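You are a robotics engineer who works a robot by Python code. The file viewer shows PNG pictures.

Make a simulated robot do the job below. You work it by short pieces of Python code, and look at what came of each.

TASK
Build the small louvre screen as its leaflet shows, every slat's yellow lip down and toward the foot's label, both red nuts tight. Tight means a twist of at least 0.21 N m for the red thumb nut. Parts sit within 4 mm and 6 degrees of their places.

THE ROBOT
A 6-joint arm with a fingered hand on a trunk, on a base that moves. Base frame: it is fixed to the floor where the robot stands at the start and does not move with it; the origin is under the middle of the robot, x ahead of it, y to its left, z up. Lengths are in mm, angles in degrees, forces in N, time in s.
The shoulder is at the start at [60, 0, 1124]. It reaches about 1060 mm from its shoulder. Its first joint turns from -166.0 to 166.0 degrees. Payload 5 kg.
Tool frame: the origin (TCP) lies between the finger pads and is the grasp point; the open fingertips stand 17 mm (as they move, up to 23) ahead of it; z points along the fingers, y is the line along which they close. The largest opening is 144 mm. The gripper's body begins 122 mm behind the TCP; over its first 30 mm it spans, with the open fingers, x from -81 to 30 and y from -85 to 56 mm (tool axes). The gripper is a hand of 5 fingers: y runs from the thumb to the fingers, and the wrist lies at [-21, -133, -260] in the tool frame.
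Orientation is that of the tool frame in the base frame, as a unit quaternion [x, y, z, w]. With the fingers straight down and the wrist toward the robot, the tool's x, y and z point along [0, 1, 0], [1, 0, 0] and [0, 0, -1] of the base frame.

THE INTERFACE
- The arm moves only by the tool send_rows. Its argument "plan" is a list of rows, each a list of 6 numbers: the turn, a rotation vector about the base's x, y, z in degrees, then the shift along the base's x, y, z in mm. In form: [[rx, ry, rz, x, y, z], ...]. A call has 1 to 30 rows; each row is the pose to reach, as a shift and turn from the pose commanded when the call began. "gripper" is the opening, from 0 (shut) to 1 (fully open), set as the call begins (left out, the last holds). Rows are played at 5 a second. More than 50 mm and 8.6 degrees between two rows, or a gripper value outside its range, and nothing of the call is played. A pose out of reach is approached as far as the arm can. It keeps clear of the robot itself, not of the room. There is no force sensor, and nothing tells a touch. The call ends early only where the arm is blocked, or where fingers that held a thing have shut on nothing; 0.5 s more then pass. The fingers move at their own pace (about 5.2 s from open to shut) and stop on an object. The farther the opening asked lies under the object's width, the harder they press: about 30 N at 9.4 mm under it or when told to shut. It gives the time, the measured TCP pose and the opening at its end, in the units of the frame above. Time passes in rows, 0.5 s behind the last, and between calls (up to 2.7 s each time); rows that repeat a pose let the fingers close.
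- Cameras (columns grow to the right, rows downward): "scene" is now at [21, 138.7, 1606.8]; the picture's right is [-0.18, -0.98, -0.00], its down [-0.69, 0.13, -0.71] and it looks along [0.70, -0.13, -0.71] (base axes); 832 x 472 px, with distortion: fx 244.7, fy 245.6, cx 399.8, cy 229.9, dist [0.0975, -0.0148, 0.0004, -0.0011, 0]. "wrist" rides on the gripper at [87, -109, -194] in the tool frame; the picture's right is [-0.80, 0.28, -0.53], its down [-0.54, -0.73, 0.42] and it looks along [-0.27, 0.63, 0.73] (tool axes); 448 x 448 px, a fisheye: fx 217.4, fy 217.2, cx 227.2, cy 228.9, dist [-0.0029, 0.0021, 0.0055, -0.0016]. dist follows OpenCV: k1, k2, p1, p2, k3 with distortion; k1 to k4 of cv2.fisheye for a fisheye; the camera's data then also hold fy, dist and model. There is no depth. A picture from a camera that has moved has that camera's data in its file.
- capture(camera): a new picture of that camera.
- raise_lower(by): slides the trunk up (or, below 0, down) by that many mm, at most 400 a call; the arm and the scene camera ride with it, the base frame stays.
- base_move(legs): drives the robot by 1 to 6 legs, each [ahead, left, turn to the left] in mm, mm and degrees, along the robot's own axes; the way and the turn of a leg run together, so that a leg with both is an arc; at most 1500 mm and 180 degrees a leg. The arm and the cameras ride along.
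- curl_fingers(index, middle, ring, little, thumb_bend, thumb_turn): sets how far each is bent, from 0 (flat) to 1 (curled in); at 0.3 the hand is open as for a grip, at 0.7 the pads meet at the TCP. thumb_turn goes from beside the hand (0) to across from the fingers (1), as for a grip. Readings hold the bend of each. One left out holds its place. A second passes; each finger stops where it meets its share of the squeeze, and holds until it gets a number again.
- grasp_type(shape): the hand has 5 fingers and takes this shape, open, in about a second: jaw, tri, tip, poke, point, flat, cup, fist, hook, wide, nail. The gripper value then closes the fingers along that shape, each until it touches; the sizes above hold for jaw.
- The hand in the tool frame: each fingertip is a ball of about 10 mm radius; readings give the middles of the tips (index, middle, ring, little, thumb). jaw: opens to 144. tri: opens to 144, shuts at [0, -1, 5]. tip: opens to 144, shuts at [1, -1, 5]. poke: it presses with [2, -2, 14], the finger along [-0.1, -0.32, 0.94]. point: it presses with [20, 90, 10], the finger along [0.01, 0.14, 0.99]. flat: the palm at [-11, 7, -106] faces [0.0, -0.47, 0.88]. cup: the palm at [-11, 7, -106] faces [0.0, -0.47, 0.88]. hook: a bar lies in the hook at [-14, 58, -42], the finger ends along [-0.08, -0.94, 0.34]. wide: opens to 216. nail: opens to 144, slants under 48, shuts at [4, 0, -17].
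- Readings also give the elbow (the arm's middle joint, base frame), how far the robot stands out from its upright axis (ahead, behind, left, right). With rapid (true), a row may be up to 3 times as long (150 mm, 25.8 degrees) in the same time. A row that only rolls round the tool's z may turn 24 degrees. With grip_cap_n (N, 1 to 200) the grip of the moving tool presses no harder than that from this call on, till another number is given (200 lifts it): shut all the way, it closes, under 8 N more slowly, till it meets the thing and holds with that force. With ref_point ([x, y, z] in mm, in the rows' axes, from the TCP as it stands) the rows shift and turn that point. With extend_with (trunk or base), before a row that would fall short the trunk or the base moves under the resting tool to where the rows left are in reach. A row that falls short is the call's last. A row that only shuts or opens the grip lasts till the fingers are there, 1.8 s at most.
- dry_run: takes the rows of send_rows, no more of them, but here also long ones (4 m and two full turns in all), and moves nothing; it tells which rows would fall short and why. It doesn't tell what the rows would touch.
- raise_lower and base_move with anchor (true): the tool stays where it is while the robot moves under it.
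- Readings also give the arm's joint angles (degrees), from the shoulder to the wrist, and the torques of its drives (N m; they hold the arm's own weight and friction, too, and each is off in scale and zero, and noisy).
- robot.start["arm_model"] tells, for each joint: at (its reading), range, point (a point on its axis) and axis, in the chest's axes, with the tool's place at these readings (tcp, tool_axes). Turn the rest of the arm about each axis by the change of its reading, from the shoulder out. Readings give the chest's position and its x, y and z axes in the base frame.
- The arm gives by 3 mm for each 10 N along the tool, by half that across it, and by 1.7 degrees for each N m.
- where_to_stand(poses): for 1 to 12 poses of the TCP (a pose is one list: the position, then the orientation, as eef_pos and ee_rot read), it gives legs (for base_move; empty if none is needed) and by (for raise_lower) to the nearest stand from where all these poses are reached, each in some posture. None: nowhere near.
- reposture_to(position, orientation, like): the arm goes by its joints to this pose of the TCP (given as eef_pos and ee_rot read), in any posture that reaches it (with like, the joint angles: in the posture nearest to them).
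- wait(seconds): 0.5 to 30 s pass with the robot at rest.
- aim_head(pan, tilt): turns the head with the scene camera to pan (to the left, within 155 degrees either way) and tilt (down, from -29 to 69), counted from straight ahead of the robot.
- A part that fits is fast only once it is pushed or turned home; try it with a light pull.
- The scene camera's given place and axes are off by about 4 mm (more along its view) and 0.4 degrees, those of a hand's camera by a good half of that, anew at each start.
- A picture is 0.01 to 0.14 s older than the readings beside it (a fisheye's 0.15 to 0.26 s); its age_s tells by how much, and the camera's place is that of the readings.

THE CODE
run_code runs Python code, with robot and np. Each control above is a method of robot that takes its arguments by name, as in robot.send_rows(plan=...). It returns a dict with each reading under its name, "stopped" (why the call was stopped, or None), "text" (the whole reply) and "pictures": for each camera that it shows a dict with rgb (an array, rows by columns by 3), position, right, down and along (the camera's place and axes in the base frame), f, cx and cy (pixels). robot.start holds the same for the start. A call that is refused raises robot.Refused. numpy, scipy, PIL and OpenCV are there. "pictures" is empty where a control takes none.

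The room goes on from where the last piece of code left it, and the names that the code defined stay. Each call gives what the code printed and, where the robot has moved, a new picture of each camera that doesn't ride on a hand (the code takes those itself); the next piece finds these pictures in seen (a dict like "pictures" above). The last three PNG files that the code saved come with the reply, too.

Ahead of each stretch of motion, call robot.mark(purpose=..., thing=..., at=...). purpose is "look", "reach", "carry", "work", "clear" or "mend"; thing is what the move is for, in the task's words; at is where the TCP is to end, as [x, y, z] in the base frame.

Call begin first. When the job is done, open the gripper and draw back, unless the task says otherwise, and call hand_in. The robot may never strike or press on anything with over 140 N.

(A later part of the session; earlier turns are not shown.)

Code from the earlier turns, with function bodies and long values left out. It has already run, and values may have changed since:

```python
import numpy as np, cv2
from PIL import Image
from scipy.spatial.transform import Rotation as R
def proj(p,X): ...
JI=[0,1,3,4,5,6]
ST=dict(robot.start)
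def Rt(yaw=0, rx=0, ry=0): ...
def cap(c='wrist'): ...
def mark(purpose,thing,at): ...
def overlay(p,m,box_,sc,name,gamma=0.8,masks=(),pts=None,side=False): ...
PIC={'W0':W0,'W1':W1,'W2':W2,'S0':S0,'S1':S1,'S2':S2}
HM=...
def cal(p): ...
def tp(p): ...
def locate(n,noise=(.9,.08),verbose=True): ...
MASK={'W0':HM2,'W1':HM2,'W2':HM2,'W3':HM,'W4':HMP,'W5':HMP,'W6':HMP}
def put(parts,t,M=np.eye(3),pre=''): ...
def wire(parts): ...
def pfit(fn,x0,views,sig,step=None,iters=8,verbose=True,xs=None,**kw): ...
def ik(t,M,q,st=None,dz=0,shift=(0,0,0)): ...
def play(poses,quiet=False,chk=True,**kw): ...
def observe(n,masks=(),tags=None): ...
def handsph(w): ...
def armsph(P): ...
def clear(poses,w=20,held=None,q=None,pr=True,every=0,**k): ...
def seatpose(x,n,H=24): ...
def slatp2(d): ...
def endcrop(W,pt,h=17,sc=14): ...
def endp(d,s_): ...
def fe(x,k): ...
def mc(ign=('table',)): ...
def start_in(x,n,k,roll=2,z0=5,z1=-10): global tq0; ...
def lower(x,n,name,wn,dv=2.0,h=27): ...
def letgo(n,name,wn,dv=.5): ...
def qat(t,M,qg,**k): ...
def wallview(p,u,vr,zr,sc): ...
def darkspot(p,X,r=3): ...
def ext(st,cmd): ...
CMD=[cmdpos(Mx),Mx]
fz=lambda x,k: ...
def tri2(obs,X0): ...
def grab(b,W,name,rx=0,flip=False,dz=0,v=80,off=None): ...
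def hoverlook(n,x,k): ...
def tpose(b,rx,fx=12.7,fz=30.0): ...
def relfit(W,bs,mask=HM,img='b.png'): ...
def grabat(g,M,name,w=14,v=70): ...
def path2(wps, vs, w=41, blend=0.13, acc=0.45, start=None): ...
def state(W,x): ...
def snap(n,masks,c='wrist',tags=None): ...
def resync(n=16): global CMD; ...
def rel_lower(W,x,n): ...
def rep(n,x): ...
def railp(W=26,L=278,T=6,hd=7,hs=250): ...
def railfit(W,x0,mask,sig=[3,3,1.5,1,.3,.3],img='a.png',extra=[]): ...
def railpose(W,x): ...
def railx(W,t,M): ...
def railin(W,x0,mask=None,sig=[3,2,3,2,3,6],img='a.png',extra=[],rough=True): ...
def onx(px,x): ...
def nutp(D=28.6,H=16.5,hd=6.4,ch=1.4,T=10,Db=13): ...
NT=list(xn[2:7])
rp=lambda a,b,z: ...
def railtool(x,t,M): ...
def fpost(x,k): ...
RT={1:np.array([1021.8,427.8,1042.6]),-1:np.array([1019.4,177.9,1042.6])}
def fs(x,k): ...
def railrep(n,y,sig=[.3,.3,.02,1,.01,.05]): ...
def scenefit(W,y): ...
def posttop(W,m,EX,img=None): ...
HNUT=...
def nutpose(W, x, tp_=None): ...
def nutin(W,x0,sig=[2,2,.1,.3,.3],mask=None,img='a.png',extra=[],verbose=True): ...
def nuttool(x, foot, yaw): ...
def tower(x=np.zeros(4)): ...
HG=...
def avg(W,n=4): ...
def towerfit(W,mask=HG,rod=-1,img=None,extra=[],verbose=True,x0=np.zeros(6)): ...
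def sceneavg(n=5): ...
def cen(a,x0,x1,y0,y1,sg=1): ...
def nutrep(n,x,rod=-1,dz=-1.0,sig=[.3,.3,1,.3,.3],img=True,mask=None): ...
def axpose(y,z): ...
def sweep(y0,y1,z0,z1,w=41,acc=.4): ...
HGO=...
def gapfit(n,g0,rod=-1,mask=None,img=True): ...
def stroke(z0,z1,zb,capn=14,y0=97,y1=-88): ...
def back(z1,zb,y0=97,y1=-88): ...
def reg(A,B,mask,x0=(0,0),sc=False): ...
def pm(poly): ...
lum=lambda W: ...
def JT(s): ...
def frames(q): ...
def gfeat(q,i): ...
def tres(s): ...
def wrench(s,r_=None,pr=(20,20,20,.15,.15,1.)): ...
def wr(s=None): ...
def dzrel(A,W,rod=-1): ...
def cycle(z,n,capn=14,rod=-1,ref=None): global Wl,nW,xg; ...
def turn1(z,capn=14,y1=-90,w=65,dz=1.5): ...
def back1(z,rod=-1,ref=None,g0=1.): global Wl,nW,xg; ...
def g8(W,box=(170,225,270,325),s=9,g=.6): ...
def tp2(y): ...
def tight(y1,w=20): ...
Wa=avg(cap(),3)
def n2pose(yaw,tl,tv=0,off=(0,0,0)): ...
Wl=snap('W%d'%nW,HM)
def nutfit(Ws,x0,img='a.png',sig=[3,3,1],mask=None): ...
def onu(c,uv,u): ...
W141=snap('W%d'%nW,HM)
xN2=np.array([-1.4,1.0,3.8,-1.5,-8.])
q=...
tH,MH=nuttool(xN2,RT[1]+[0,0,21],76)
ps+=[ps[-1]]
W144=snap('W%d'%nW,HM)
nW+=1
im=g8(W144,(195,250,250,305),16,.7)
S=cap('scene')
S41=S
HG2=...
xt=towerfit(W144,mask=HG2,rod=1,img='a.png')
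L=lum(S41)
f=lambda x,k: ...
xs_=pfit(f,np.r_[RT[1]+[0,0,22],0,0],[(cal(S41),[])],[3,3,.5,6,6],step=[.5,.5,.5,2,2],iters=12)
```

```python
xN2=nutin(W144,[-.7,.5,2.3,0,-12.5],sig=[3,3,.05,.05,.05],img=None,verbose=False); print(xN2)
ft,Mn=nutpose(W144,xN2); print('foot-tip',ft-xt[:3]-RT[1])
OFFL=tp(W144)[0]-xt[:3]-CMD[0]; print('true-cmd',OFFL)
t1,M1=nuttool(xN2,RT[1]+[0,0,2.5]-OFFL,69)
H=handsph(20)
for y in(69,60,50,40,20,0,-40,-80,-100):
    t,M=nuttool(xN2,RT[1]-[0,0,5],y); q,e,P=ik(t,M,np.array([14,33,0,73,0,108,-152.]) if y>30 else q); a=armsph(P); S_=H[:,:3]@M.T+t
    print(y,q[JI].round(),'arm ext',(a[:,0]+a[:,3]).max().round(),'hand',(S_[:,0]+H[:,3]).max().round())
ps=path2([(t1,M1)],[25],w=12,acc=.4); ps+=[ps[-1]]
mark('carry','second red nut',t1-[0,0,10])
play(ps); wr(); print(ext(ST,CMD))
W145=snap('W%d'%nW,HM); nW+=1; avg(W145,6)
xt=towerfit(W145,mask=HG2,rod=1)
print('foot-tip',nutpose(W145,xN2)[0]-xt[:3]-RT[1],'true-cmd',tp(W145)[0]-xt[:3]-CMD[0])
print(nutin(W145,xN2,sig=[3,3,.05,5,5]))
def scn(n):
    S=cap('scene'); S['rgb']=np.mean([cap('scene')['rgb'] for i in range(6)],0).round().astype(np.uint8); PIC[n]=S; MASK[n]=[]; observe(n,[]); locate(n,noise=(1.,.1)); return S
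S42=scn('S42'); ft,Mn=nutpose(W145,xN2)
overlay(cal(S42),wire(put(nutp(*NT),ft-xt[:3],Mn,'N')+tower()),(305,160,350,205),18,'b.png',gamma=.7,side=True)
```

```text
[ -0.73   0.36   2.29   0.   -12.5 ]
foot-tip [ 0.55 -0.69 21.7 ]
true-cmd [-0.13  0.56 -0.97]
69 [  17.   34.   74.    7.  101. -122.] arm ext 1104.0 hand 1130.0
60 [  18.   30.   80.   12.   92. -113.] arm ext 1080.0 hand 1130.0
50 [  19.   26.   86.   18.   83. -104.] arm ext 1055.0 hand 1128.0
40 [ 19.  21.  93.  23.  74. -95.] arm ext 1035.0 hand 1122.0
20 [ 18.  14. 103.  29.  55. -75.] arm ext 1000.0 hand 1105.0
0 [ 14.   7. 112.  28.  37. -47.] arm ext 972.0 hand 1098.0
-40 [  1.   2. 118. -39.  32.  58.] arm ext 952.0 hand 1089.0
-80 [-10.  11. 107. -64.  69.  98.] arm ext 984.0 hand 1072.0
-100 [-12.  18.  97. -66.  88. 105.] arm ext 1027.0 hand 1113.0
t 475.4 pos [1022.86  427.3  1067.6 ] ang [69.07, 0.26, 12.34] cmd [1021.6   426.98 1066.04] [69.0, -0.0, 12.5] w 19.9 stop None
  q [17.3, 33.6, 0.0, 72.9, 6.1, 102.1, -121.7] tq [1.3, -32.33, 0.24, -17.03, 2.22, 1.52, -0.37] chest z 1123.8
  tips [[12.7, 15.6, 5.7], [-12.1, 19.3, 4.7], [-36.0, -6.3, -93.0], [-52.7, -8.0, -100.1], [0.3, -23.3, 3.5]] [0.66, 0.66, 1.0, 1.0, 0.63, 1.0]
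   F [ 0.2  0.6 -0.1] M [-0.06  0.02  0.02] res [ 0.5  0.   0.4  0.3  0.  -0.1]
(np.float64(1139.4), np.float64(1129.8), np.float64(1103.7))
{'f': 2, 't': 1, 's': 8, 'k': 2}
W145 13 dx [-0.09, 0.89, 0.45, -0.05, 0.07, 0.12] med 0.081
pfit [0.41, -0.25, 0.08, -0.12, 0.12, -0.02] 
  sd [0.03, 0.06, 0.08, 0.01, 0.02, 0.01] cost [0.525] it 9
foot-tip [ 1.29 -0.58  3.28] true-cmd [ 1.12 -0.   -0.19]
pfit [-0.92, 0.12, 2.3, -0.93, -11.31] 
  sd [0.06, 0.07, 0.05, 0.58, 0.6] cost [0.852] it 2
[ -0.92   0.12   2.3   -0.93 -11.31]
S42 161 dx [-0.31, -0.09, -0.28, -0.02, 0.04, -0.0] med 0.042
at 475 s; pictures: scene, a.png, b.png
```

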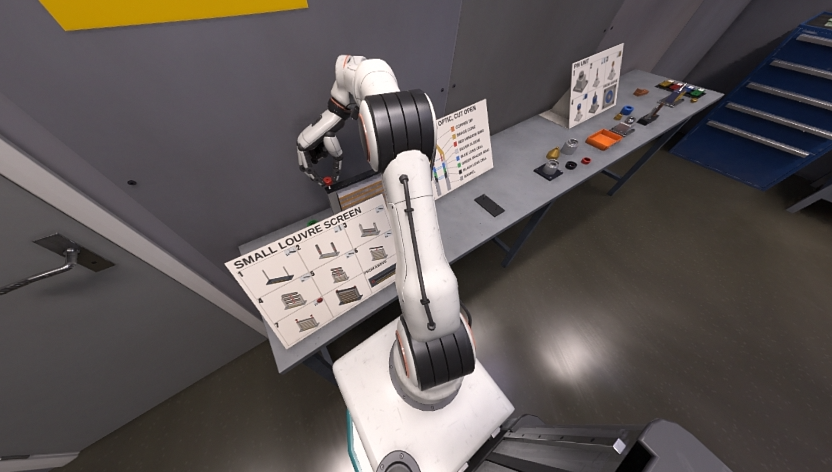

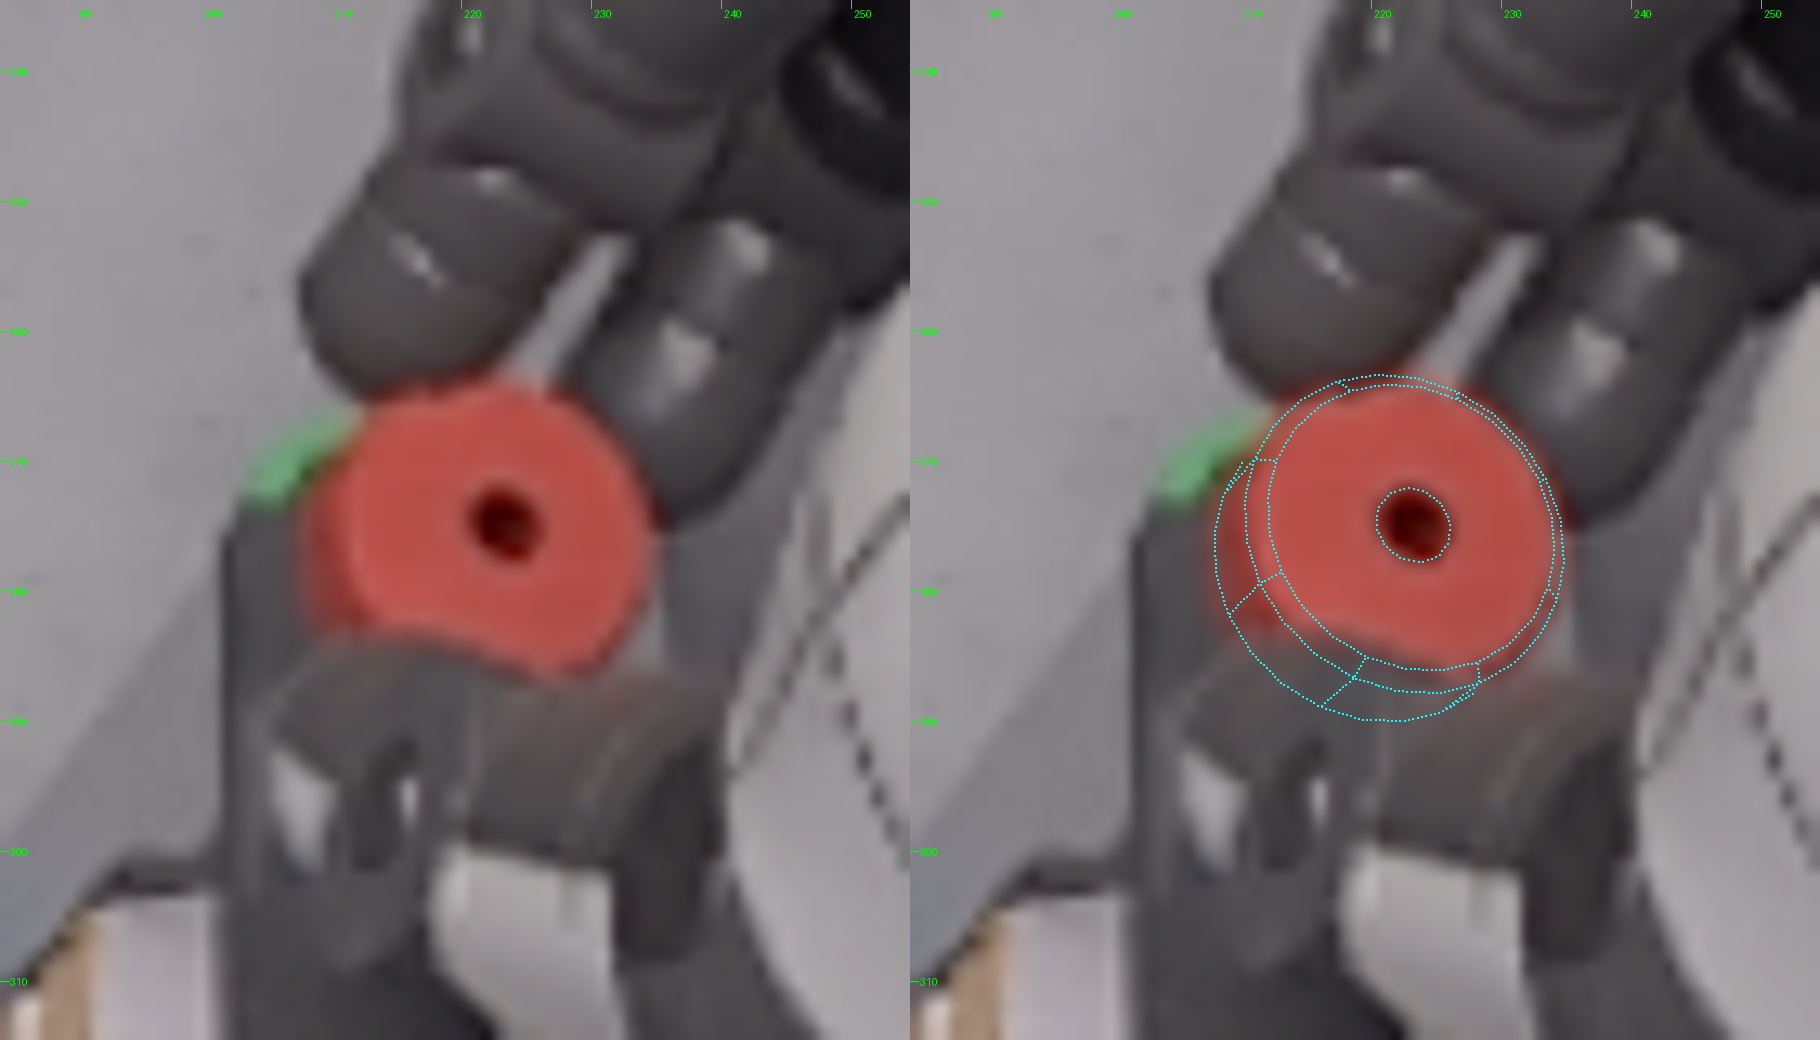

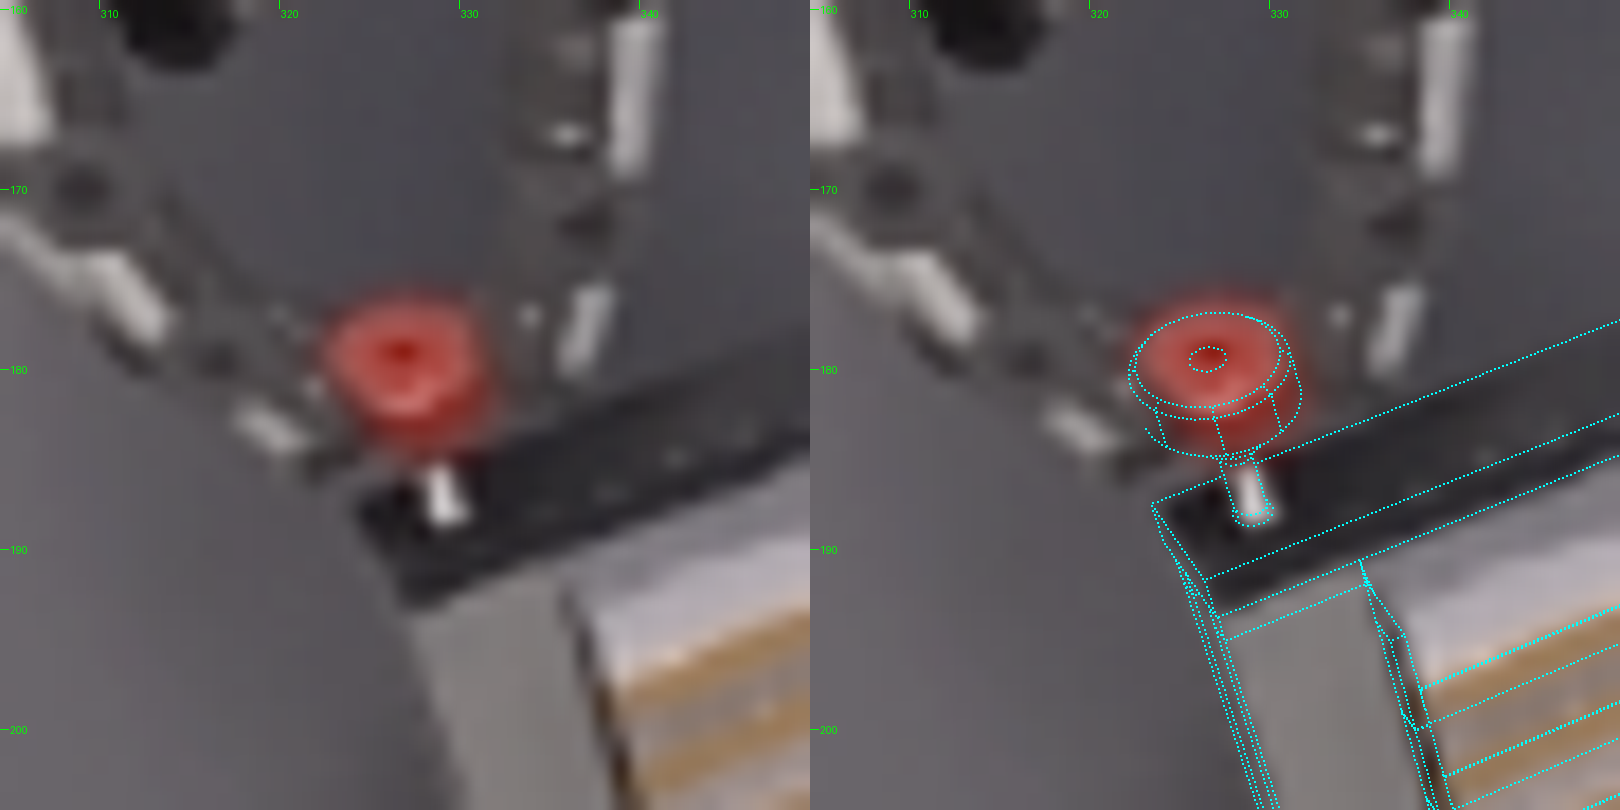

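```python
xN2=np.array([-.8,0.,2.1,-.3,-12.2])
t1=CMD[0].copy(); M1=CMD[1].copy(); d=np.array([-1.2,1.0,0])
play([(t1+d*.6+[0,0,-.6],M1),(t1+d+[0,0,-1.6],M1),(t1+d+[0,0,-3],M1),(t1+d+[0,0,-4.4],M1),(t1+d+[0,0,-5.5],M1),(t1+d+[0,0,-5.5],M1)]); wr()
def rep2():
    global nW,xt,Wl
    Wl=snap('W%d'%nW,HM); nW+=1; avg(Wl,6); xt=towerfit(Wl,mask=HG2,rod=1,verbose=False); x=nutin(Wl,xN2,sig=[3,3,.05,2,2],verbose=False)
    print('tower',xt,'nut',x,'foot-tip',nutpose(Wl,np.r_[x[:3],xN2[3:]])[0]-xt[:3]-RT[1],'true-cmd',tp(Wl)[0]-xt[:3]-CMD[0]); return x
x=rep2()
S43=scn('S43'); ft,Mn=nutpose(Wl,x)
overlay(cal(S43),wire(put(nutp(*NT),ft-xt[:3],Mn,'N')+tower()),(305,160,350,205),18,'b.png',gamma=.7,side=True)
```

```text
t 476.7 pos [1021.2   428.09 1061.6 ] ang [69.05, 0.12, 12.27] cmd [1020.4   427.98 1060.54] [69.0, -0.0, 12.5] w 19.7 stop None
  q [17.3, 33.3, 0.0, 74.2, 6.6, 101.1, -121.8] tq [1.98, -30.03, 0.31, -16.43, 1.64, 1.06, -0.43] chest z 1123.9
  tips [[12.7, 15.6, 5.7], [-12.2, 17.8, 4.9], [-36.0, -6.3, -93.0], [-52.7, -8.0, -100.1], [0.3, -23.3, 3.5]] [0.66, 0.66, 1.0, 1.0, 0.63, 1.0]
   F [ 0.2 -0.4 -2.9] M [-0.02  0.05 -0.  ] res [ 0.2 -0.9  1.1  0.3 -0.3 -0.1]
{'f': 2, 't': 1, 's': 7, 'k': 2}
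W146 12 dx [0.19, -0.52, 0.8, 0.0, 0.05, 0.04] med 0.116
tower [ 0.4  -0.72 -0.14 -0.13  0.15 -0.  ] nut [ -0.8   -0.01   2.11  -0.88 -11.5 ] foot-tip [-1.6   1.16 -1.01] true-cmd [-0.47  0.99  0.86]
S43 160 dx [-0.26, -0.06, -0.23, -0.01, 0.04, -0.0] med 0.041
at 477 s; pictures: scene, a.png, b.png
```

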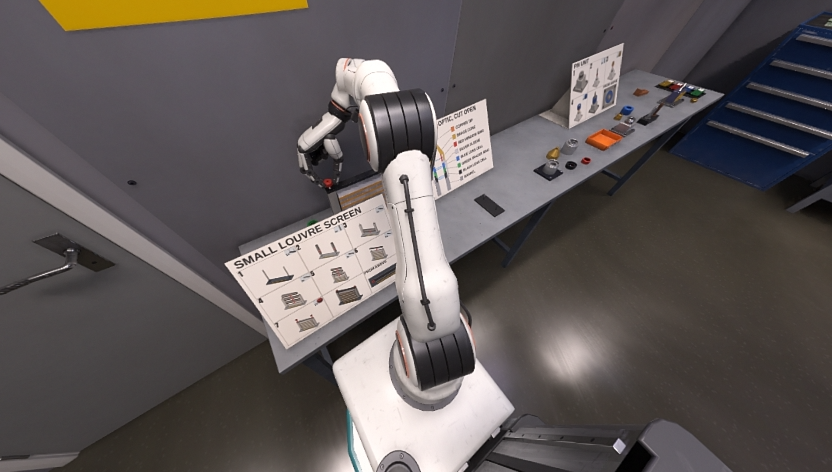

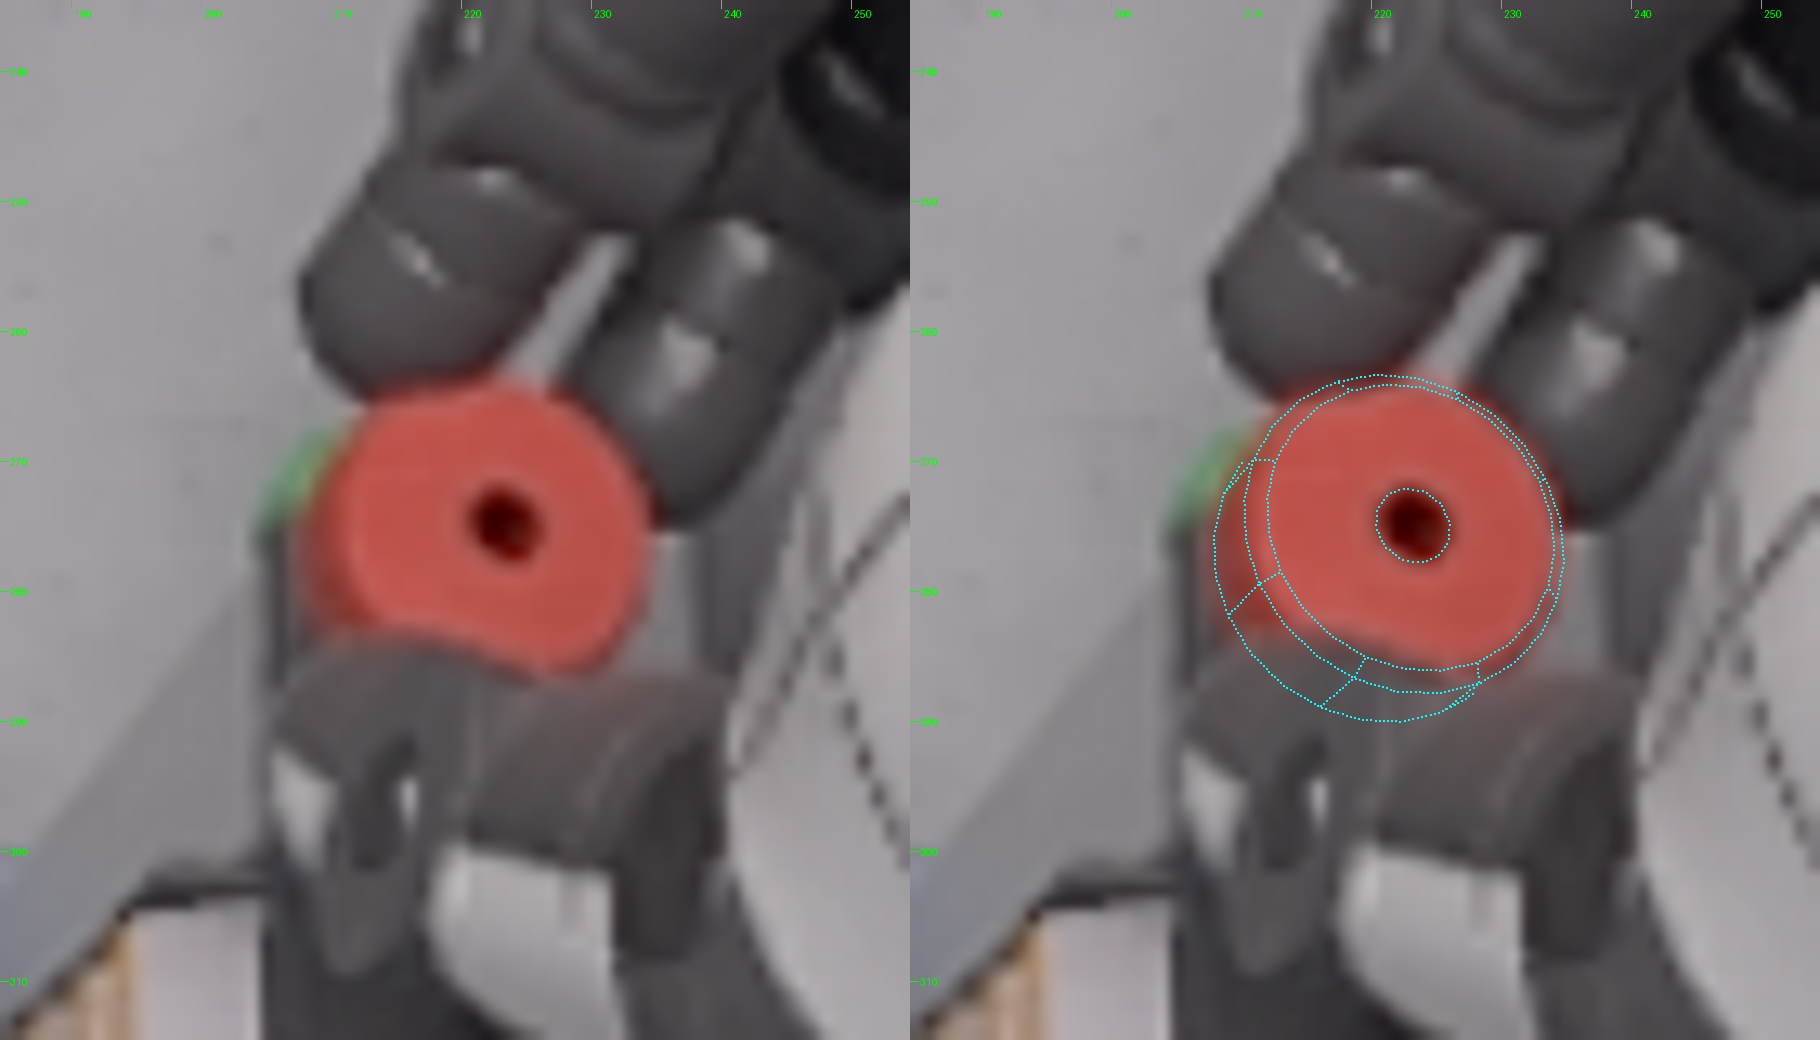

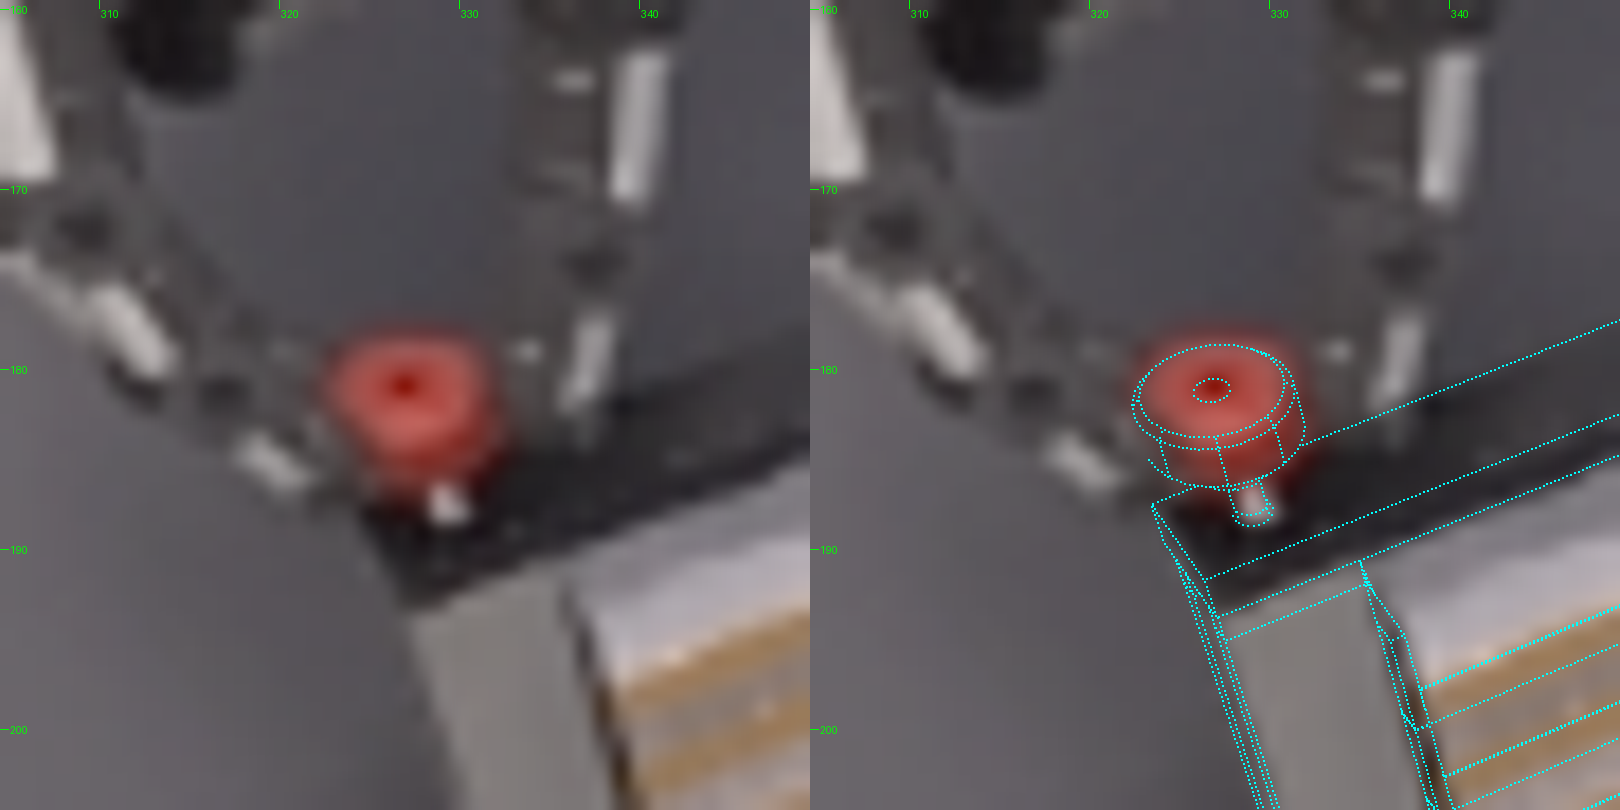

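```python
t1=CMD[0].copy(); d=np.array([1.0,-.8,-.3])
play([(t1+d*.5,M1),(t1+d,M1),(t1+d,M1)]); wr()
x=rep2()
```

```text
t 477.4 pos [1021.    428.45 1061.9 ] ang [69.05, 0.12, 12.27] cmd [1021.4   427.18 1060.24] [69.0, -0.0, 12.5] w 19.7 stop None
  q [17.3, 33.5, 0.0, 74.0, 6.6, 101.2, -121.8] tq [2.33, -29.4, 0.7, -15.66, 1.63, 0.73, -0.4] chest z 1123.9
  tips [[12.7, 15.6, 5.7], [-12.2, 17.8, 4.9], [-36.0, -6.3, -93.0], [-52.7, -8.0, -100.1], [0.3, -23.3, 3.5]] [0.66, 0.66, 1.0, 1.0, 0.63, 1.0]
   F [ 0.9 -0.4 -4.7] M [ 0.04  0.01 -0.17] res [-0.3 -0.5  0.2 -0.1 -0.2  0.1]
{'f': 2, 't': 1, 's': 7, 'k': 2}
W147 12 dx [-0.14, -0.07, 1.1, 0.04, 0.06, -0.01] med 0.077
tower [ 0.39 -0.97 -0.19 -0.04  0.3   0.01] nut [ -0.35   0.41   2.1    1.32 -13.53] foot-tip [-1.3   1.63 -1.62] true-cmd [-0.92  1.69  0.45]
at 477 s; pictures: scene, a.png
```

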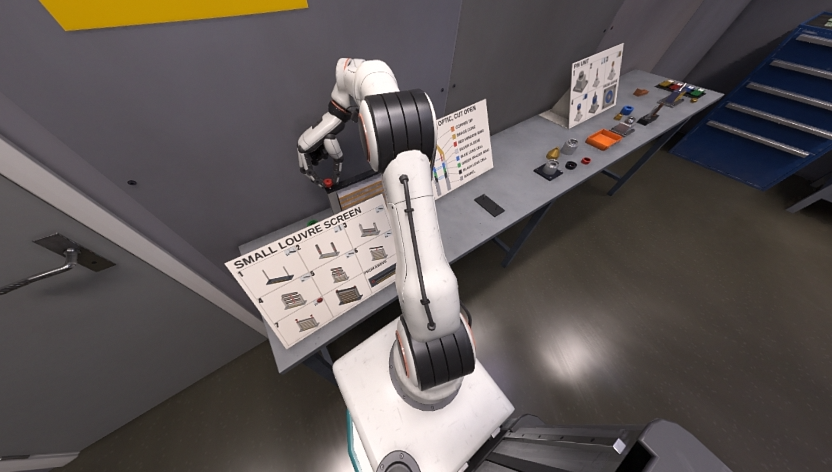

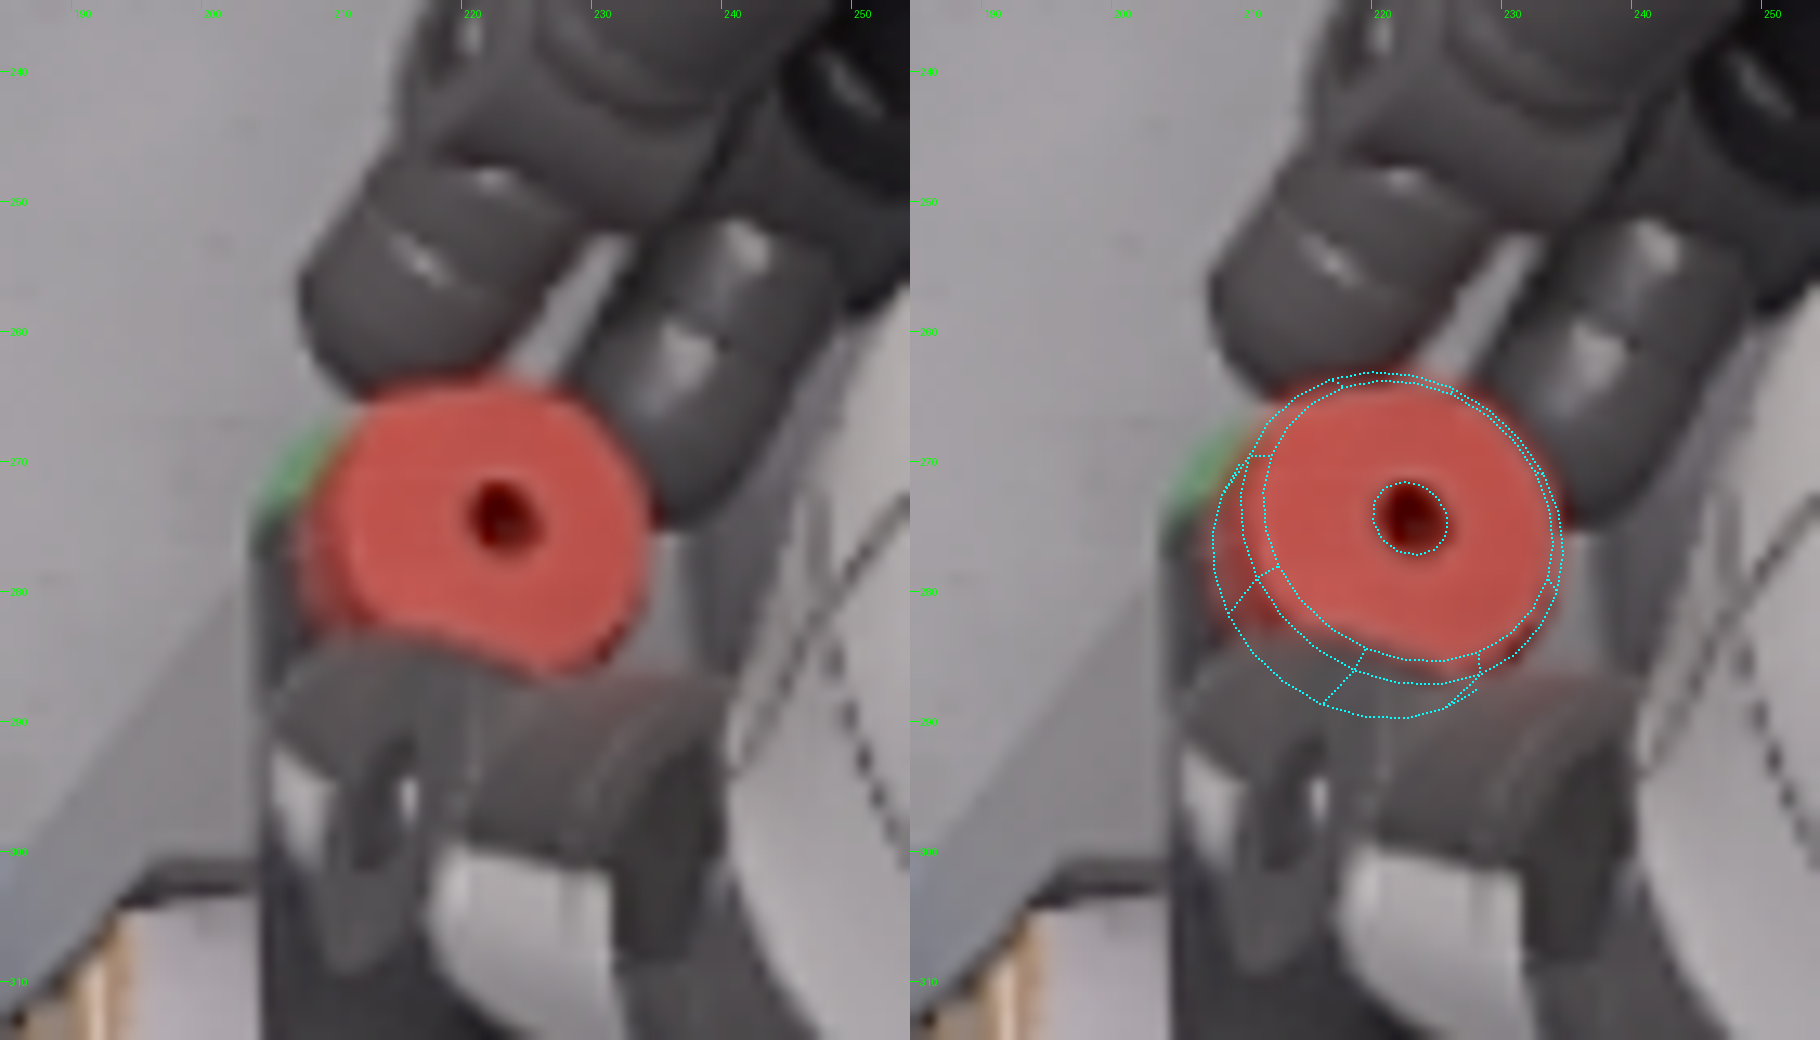

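```python
t1=CMD[0].copy(); d=np.array([0,-.2,1.7])
play([(t1+d*.5,M1),(t1+d,M1),(t1+d,M1)]); wr()
x=rep2()
```

```text
t 478.2 pos [1022.89  425.65 1063.2 ] ang [69.05, 0.12, 12.27] cmd [1021.4   426.98 1061.94] [69.0, -0.0, 12.5] w 19.6 stop None
  q [17.3, 33.5, 0.0, 73.8, 6.5, 101.3, -121.8] tq [2.04, -32.29, 0.01, -15.86, 2.13, 1.53, -0.29] chest z 1123.8
  tips [[12.7, 15.6, 5.7], [-12.2, 17.8, 4.9], [-36.0, -6.3, -93.0], [-52.7, -8.0, -100.1], [0.3, -23.3, 3.5]] [0.66, 0.66, 1.0, 1.0, 0.63, 1.0]
   F [-0.8  0.2 -0.8] M [ 0.03 -0.05 -0.14] res [-0.4  0.8 -1.1 -0.3  0.2  0.1]
{'f': 2, 't': 1, 's': 6, 'k': 2}
W148 11 dx [0.04, 0.66, 2.39, -0.02, 0.08, -0.08] med 0.069
tower [ 0.1  -0.77 -0.04 -0.07  0.24 -0.06] nut [ -0.79  -0.04   2.1   -0.75 -12.43] foot-tip [ 0.04  0.13 -2.71] true-cmd [ 0.16  1.02 -2.25]
at 478 s; pictures: scene, a.png
```

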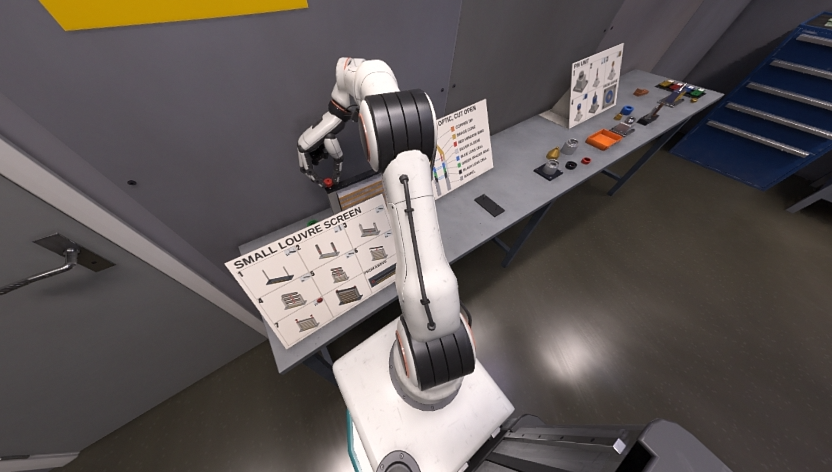

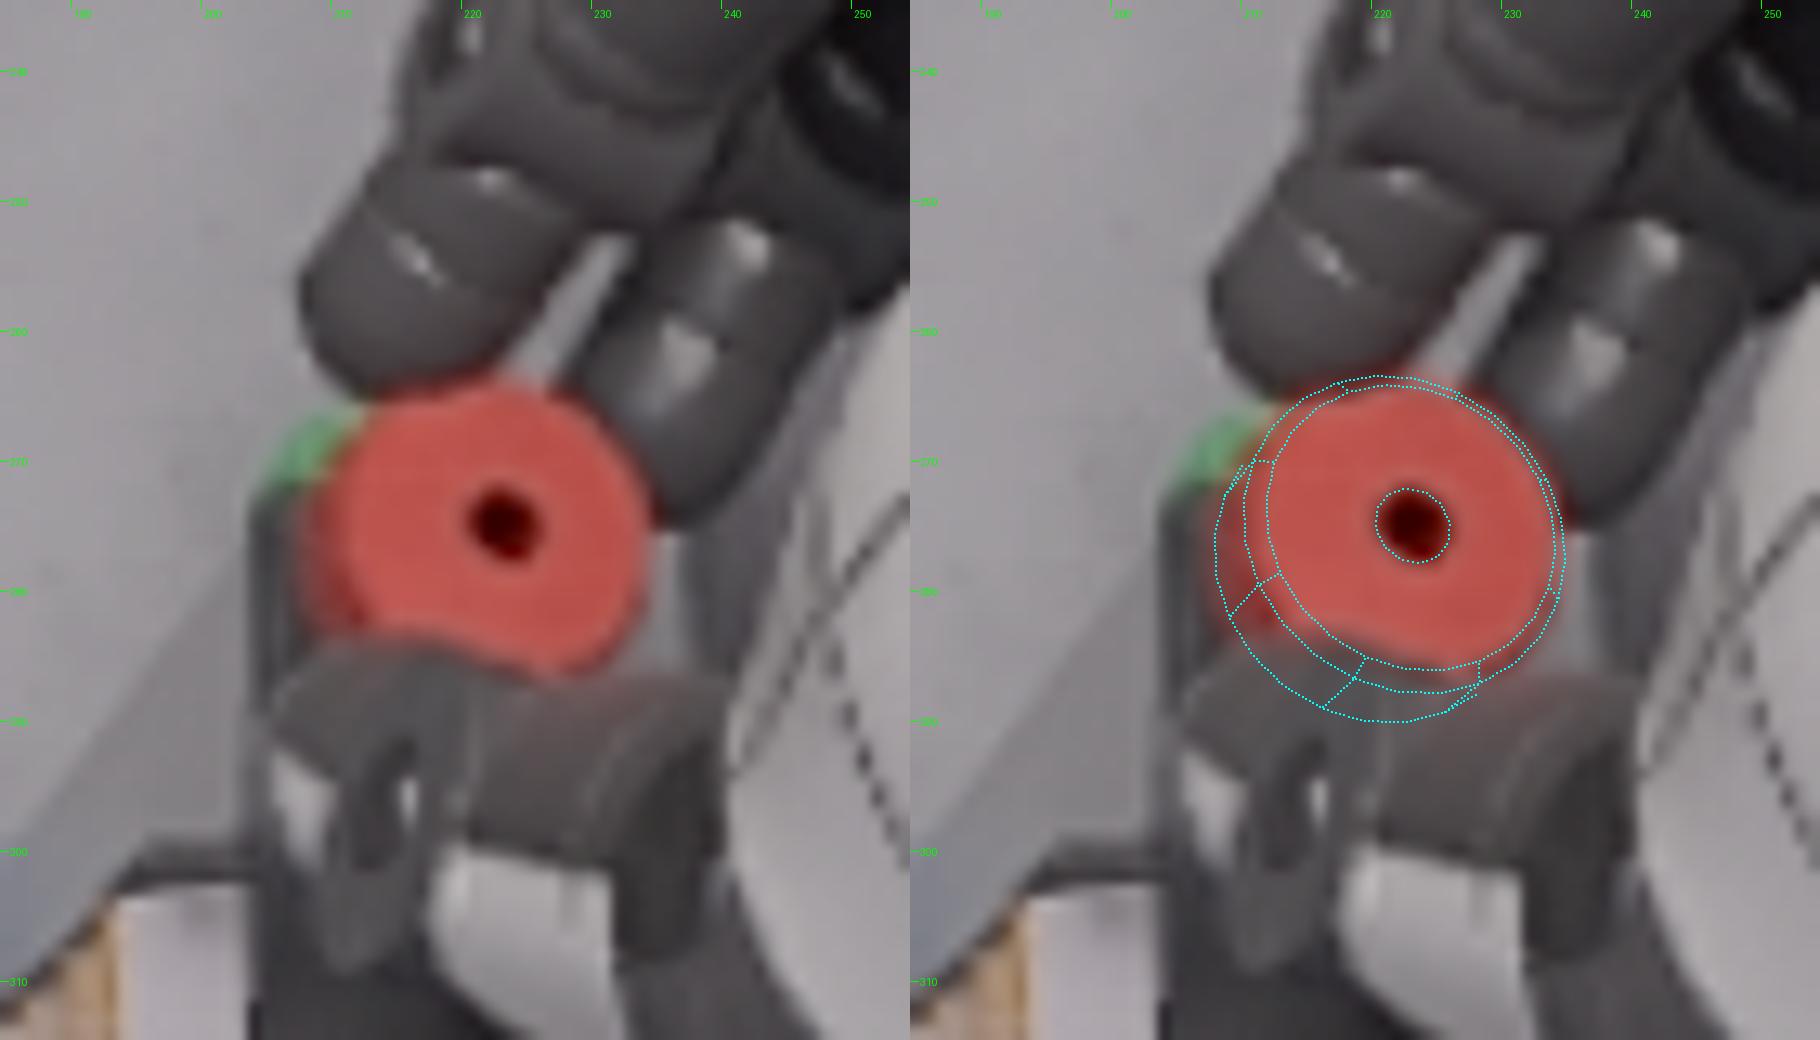

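```python
mhand=pm([(296,128),(330,118),(342,150),(340,176),(333,176),(331,160),(312,165),(320,176),(316,181),(298,165)])
mrail=pm([(186,298),(200,290),(202,276),(204,276),(203,312),(210,318),(214,335),(186,335)])
def shift3(Sa,Wa_,Sb,Wb_):
    d0=Wb_['cmd'][0]-Wa_['cmd'][0]; Ph=Wa_['cmd'][0]+[15,10,50]; Pr=RT[1]+[-14,-30,-25]
    Js=np.array([proj(cal(Sa),Ph+e)-proj(cal(Sa),Ph) for e in np.eye(3)]).T; Jw=-np.array([proj(cal(Wa_),Pr+e)-proj(cal(Wa_),Pr) for e in np.eye(3)]).T
    a=reg(lum(Sa),lum(Sb),mhand,Js@d0); bg=reg(lum(Sa),lum(Sb),pm([(240,255),(370,200),(380,240),(260,300)])); b=reg(lum(Wa_),lum(Wb_),mrail,Jw@d0)
    J=np.r_[Js*2,Jw]; y=np.r_[(a[0]-bg[0])*2,b[0]]; d=np.linalg.lstsq(J,y,rcond=None)[0]; print('shift',d,'cmd',d0,'res',J@d-y); return d
S44=scn('S44')
a_=shift3(S42,W145,S43,PIC['W146']); b_=shift3(S43,PIC['W146'],S44,PIC['W148']); c_=shift3(S42,W145,S44,PIC['W148'])
print(np.array([1.3,-.95,3.45])+c_, np.array([-1.6,1.16,-1.0])+b_)
```

```text
S44 161 dx [-0.24, -0.09, -0.17, -0.01, 0.03, 0.0] med 0.041
shift [-2.7   1.87 -5.97] cmd [-1.2  1.  -5.5] res [-0.09 -0.    0.04 -0.07]
shift [ 1.3  -1.57  0.34] cmd [ 1.  -1.   1.4] res [ 0.09  0.   -0.03  0.06]
shift [-1.34  0.2  -5.75] cmd [-0.2  0.  -4.1] res [ 0.05  0.   -0.02  0.04]
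[-0.04 -0.75 -2.3 ] [-0.3  -0.41 -0.66]
at 478 s; pictures: none, as the robot has not moved
```

```python
t1=CMD[0].copy(); d=np.array([0,0,-3.5])
play([(t1+d*k,M1) for k in(.3,.65,1,1)]); wr()
x=rep2()
```

```text
t 479.0 pos [1022.03  427.69 1058.2 ] ang [69.05, 0.12, 12.27] cmd [1021.4   426.98 1058.44] [69.0, -0.0, 12.5] w 19.6 stop None
  q [17.3, 33.6, 0.0, 74.0, 6.7, 100.9, -121.9] tq [2.28, -32.43, 0.27, -16.24, 2.01, 1.53, -0.34] chest z 1123.8
  tips [[12.7, 15.6, 5.7], [-12.2, 17.8, 4.9], [-36.0, -6.3, -93.0], [-52.7, -8.0, -100.1], [0.3, -23.3, 3.5]] [0.66, 0.66, 1.0, 1.0, 0.63, 1.0]
   F [-0.9 -0.4 -0.1] M [ 0.03 -0.03 -0.06] res [-0.3  0.4 -0.7 -0.2  0.1  0.1]
{'f': 2, 't': 1, 's': 7, 'k': 2}
W149 12 dx [-0.27, -0.75, 1.75, -0.02, 0.06, 0.07] med 0.119
tower [-0.13 -0.64  0.98 -0.05  0.23 -0.1 ] nut [ -0.64  -0.05   2.1   -0.64 -12.88] foot-tip [ 0.49  0.23 -5.39] true-cmd [ 0.77  1.06 -1.46]
at 479 s; pictures: scene, a.png
```

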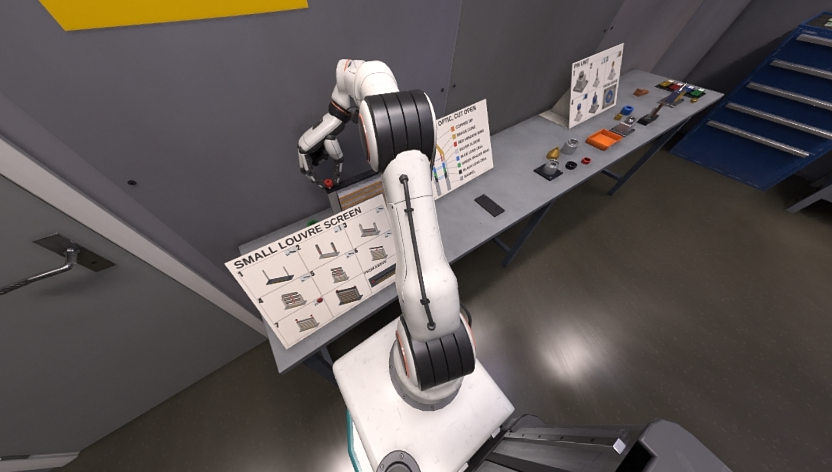

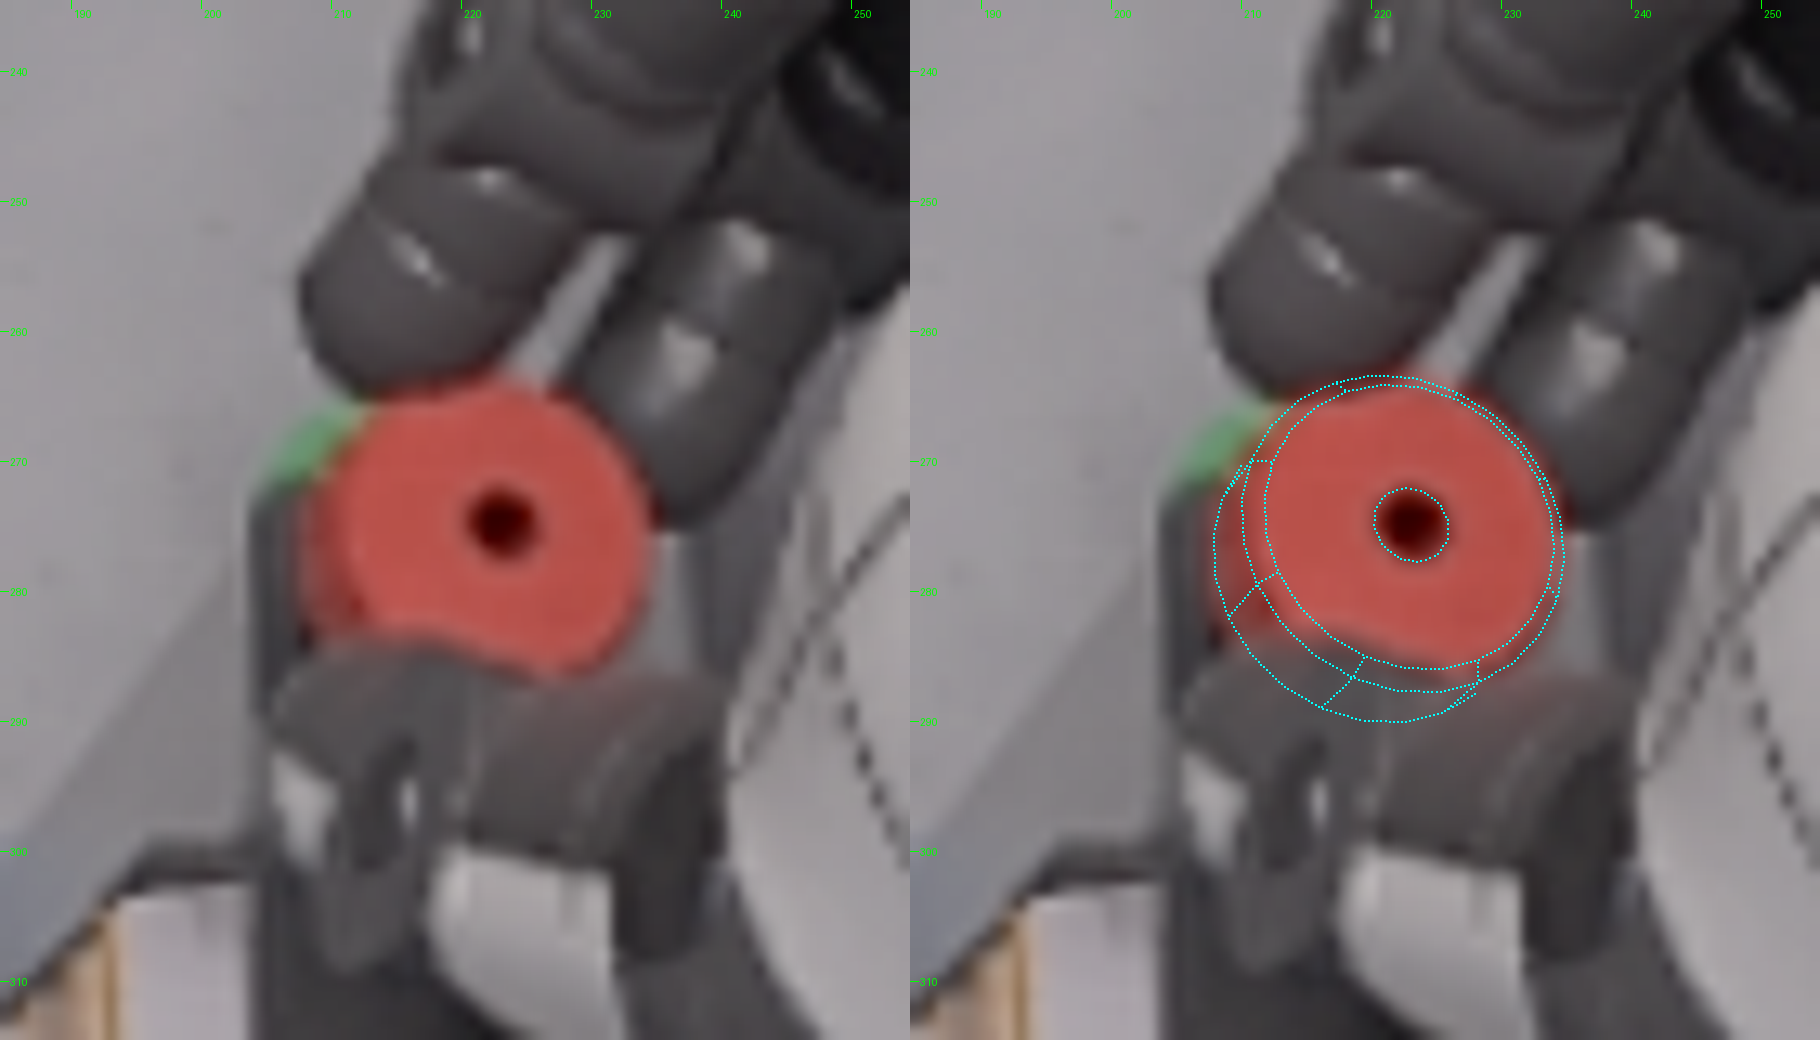

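```python
t1=CMD[0].copy(); d=np.array([0,0,-4.6])
mark('carry','second red nut',t1+d)
play([(t1+d*k,M1) for k in(.25,.55,.8,1,1)]); wr()
x=rep2()
```

```text
t 480.2 pos [1021.64  429.14 1052.7 ] ang [69.07, 0.23, 12.23] cmd [1021.4   426.98 1053.84] [69.0, -0.0, 12.5] w 19.2 stop None
  q [17.2, 33.6, 0.0, 74.9, 7.2, 99.8, -121.9] tq [1.31, -33.16, 0.18, -15.29, 2.16, 2.44, -0.07] chest z 1123.8
  tips [[12.7, 15.6, 5.7], [-11.2, 18.6, 5.3], [-36.0, -6.3, -93.0], [-52.7, -8.0, -100.1], [-1.5, -23.1, 3.6]] [0.67, 0.66, 1.0, 1.0, 0.63, 1.0]
   F [-3.9  1.3  1.1] M [-0.03 -0.03 -0.14] res [ 0.1  1.  -0.9 -0.1  0.3 -0. ]
{'f': 2, 't': 1, 's': 7, 'k': 2}
W150 12 dx [0.13, 0.45, 2.07, -0.02, 0.09, 0.08] med 0.114
tower [-0.12 -0.67  1.82 -0.1   0.14 -0.1 ] nut [ -1.44   0.04   2.1    1.07 -13.27] foot-tip [  0.55   0.47 -12.02] true-cmd [ 0.05  1.52 -3.32]
at 480 s; pictures: scene, a.png
```

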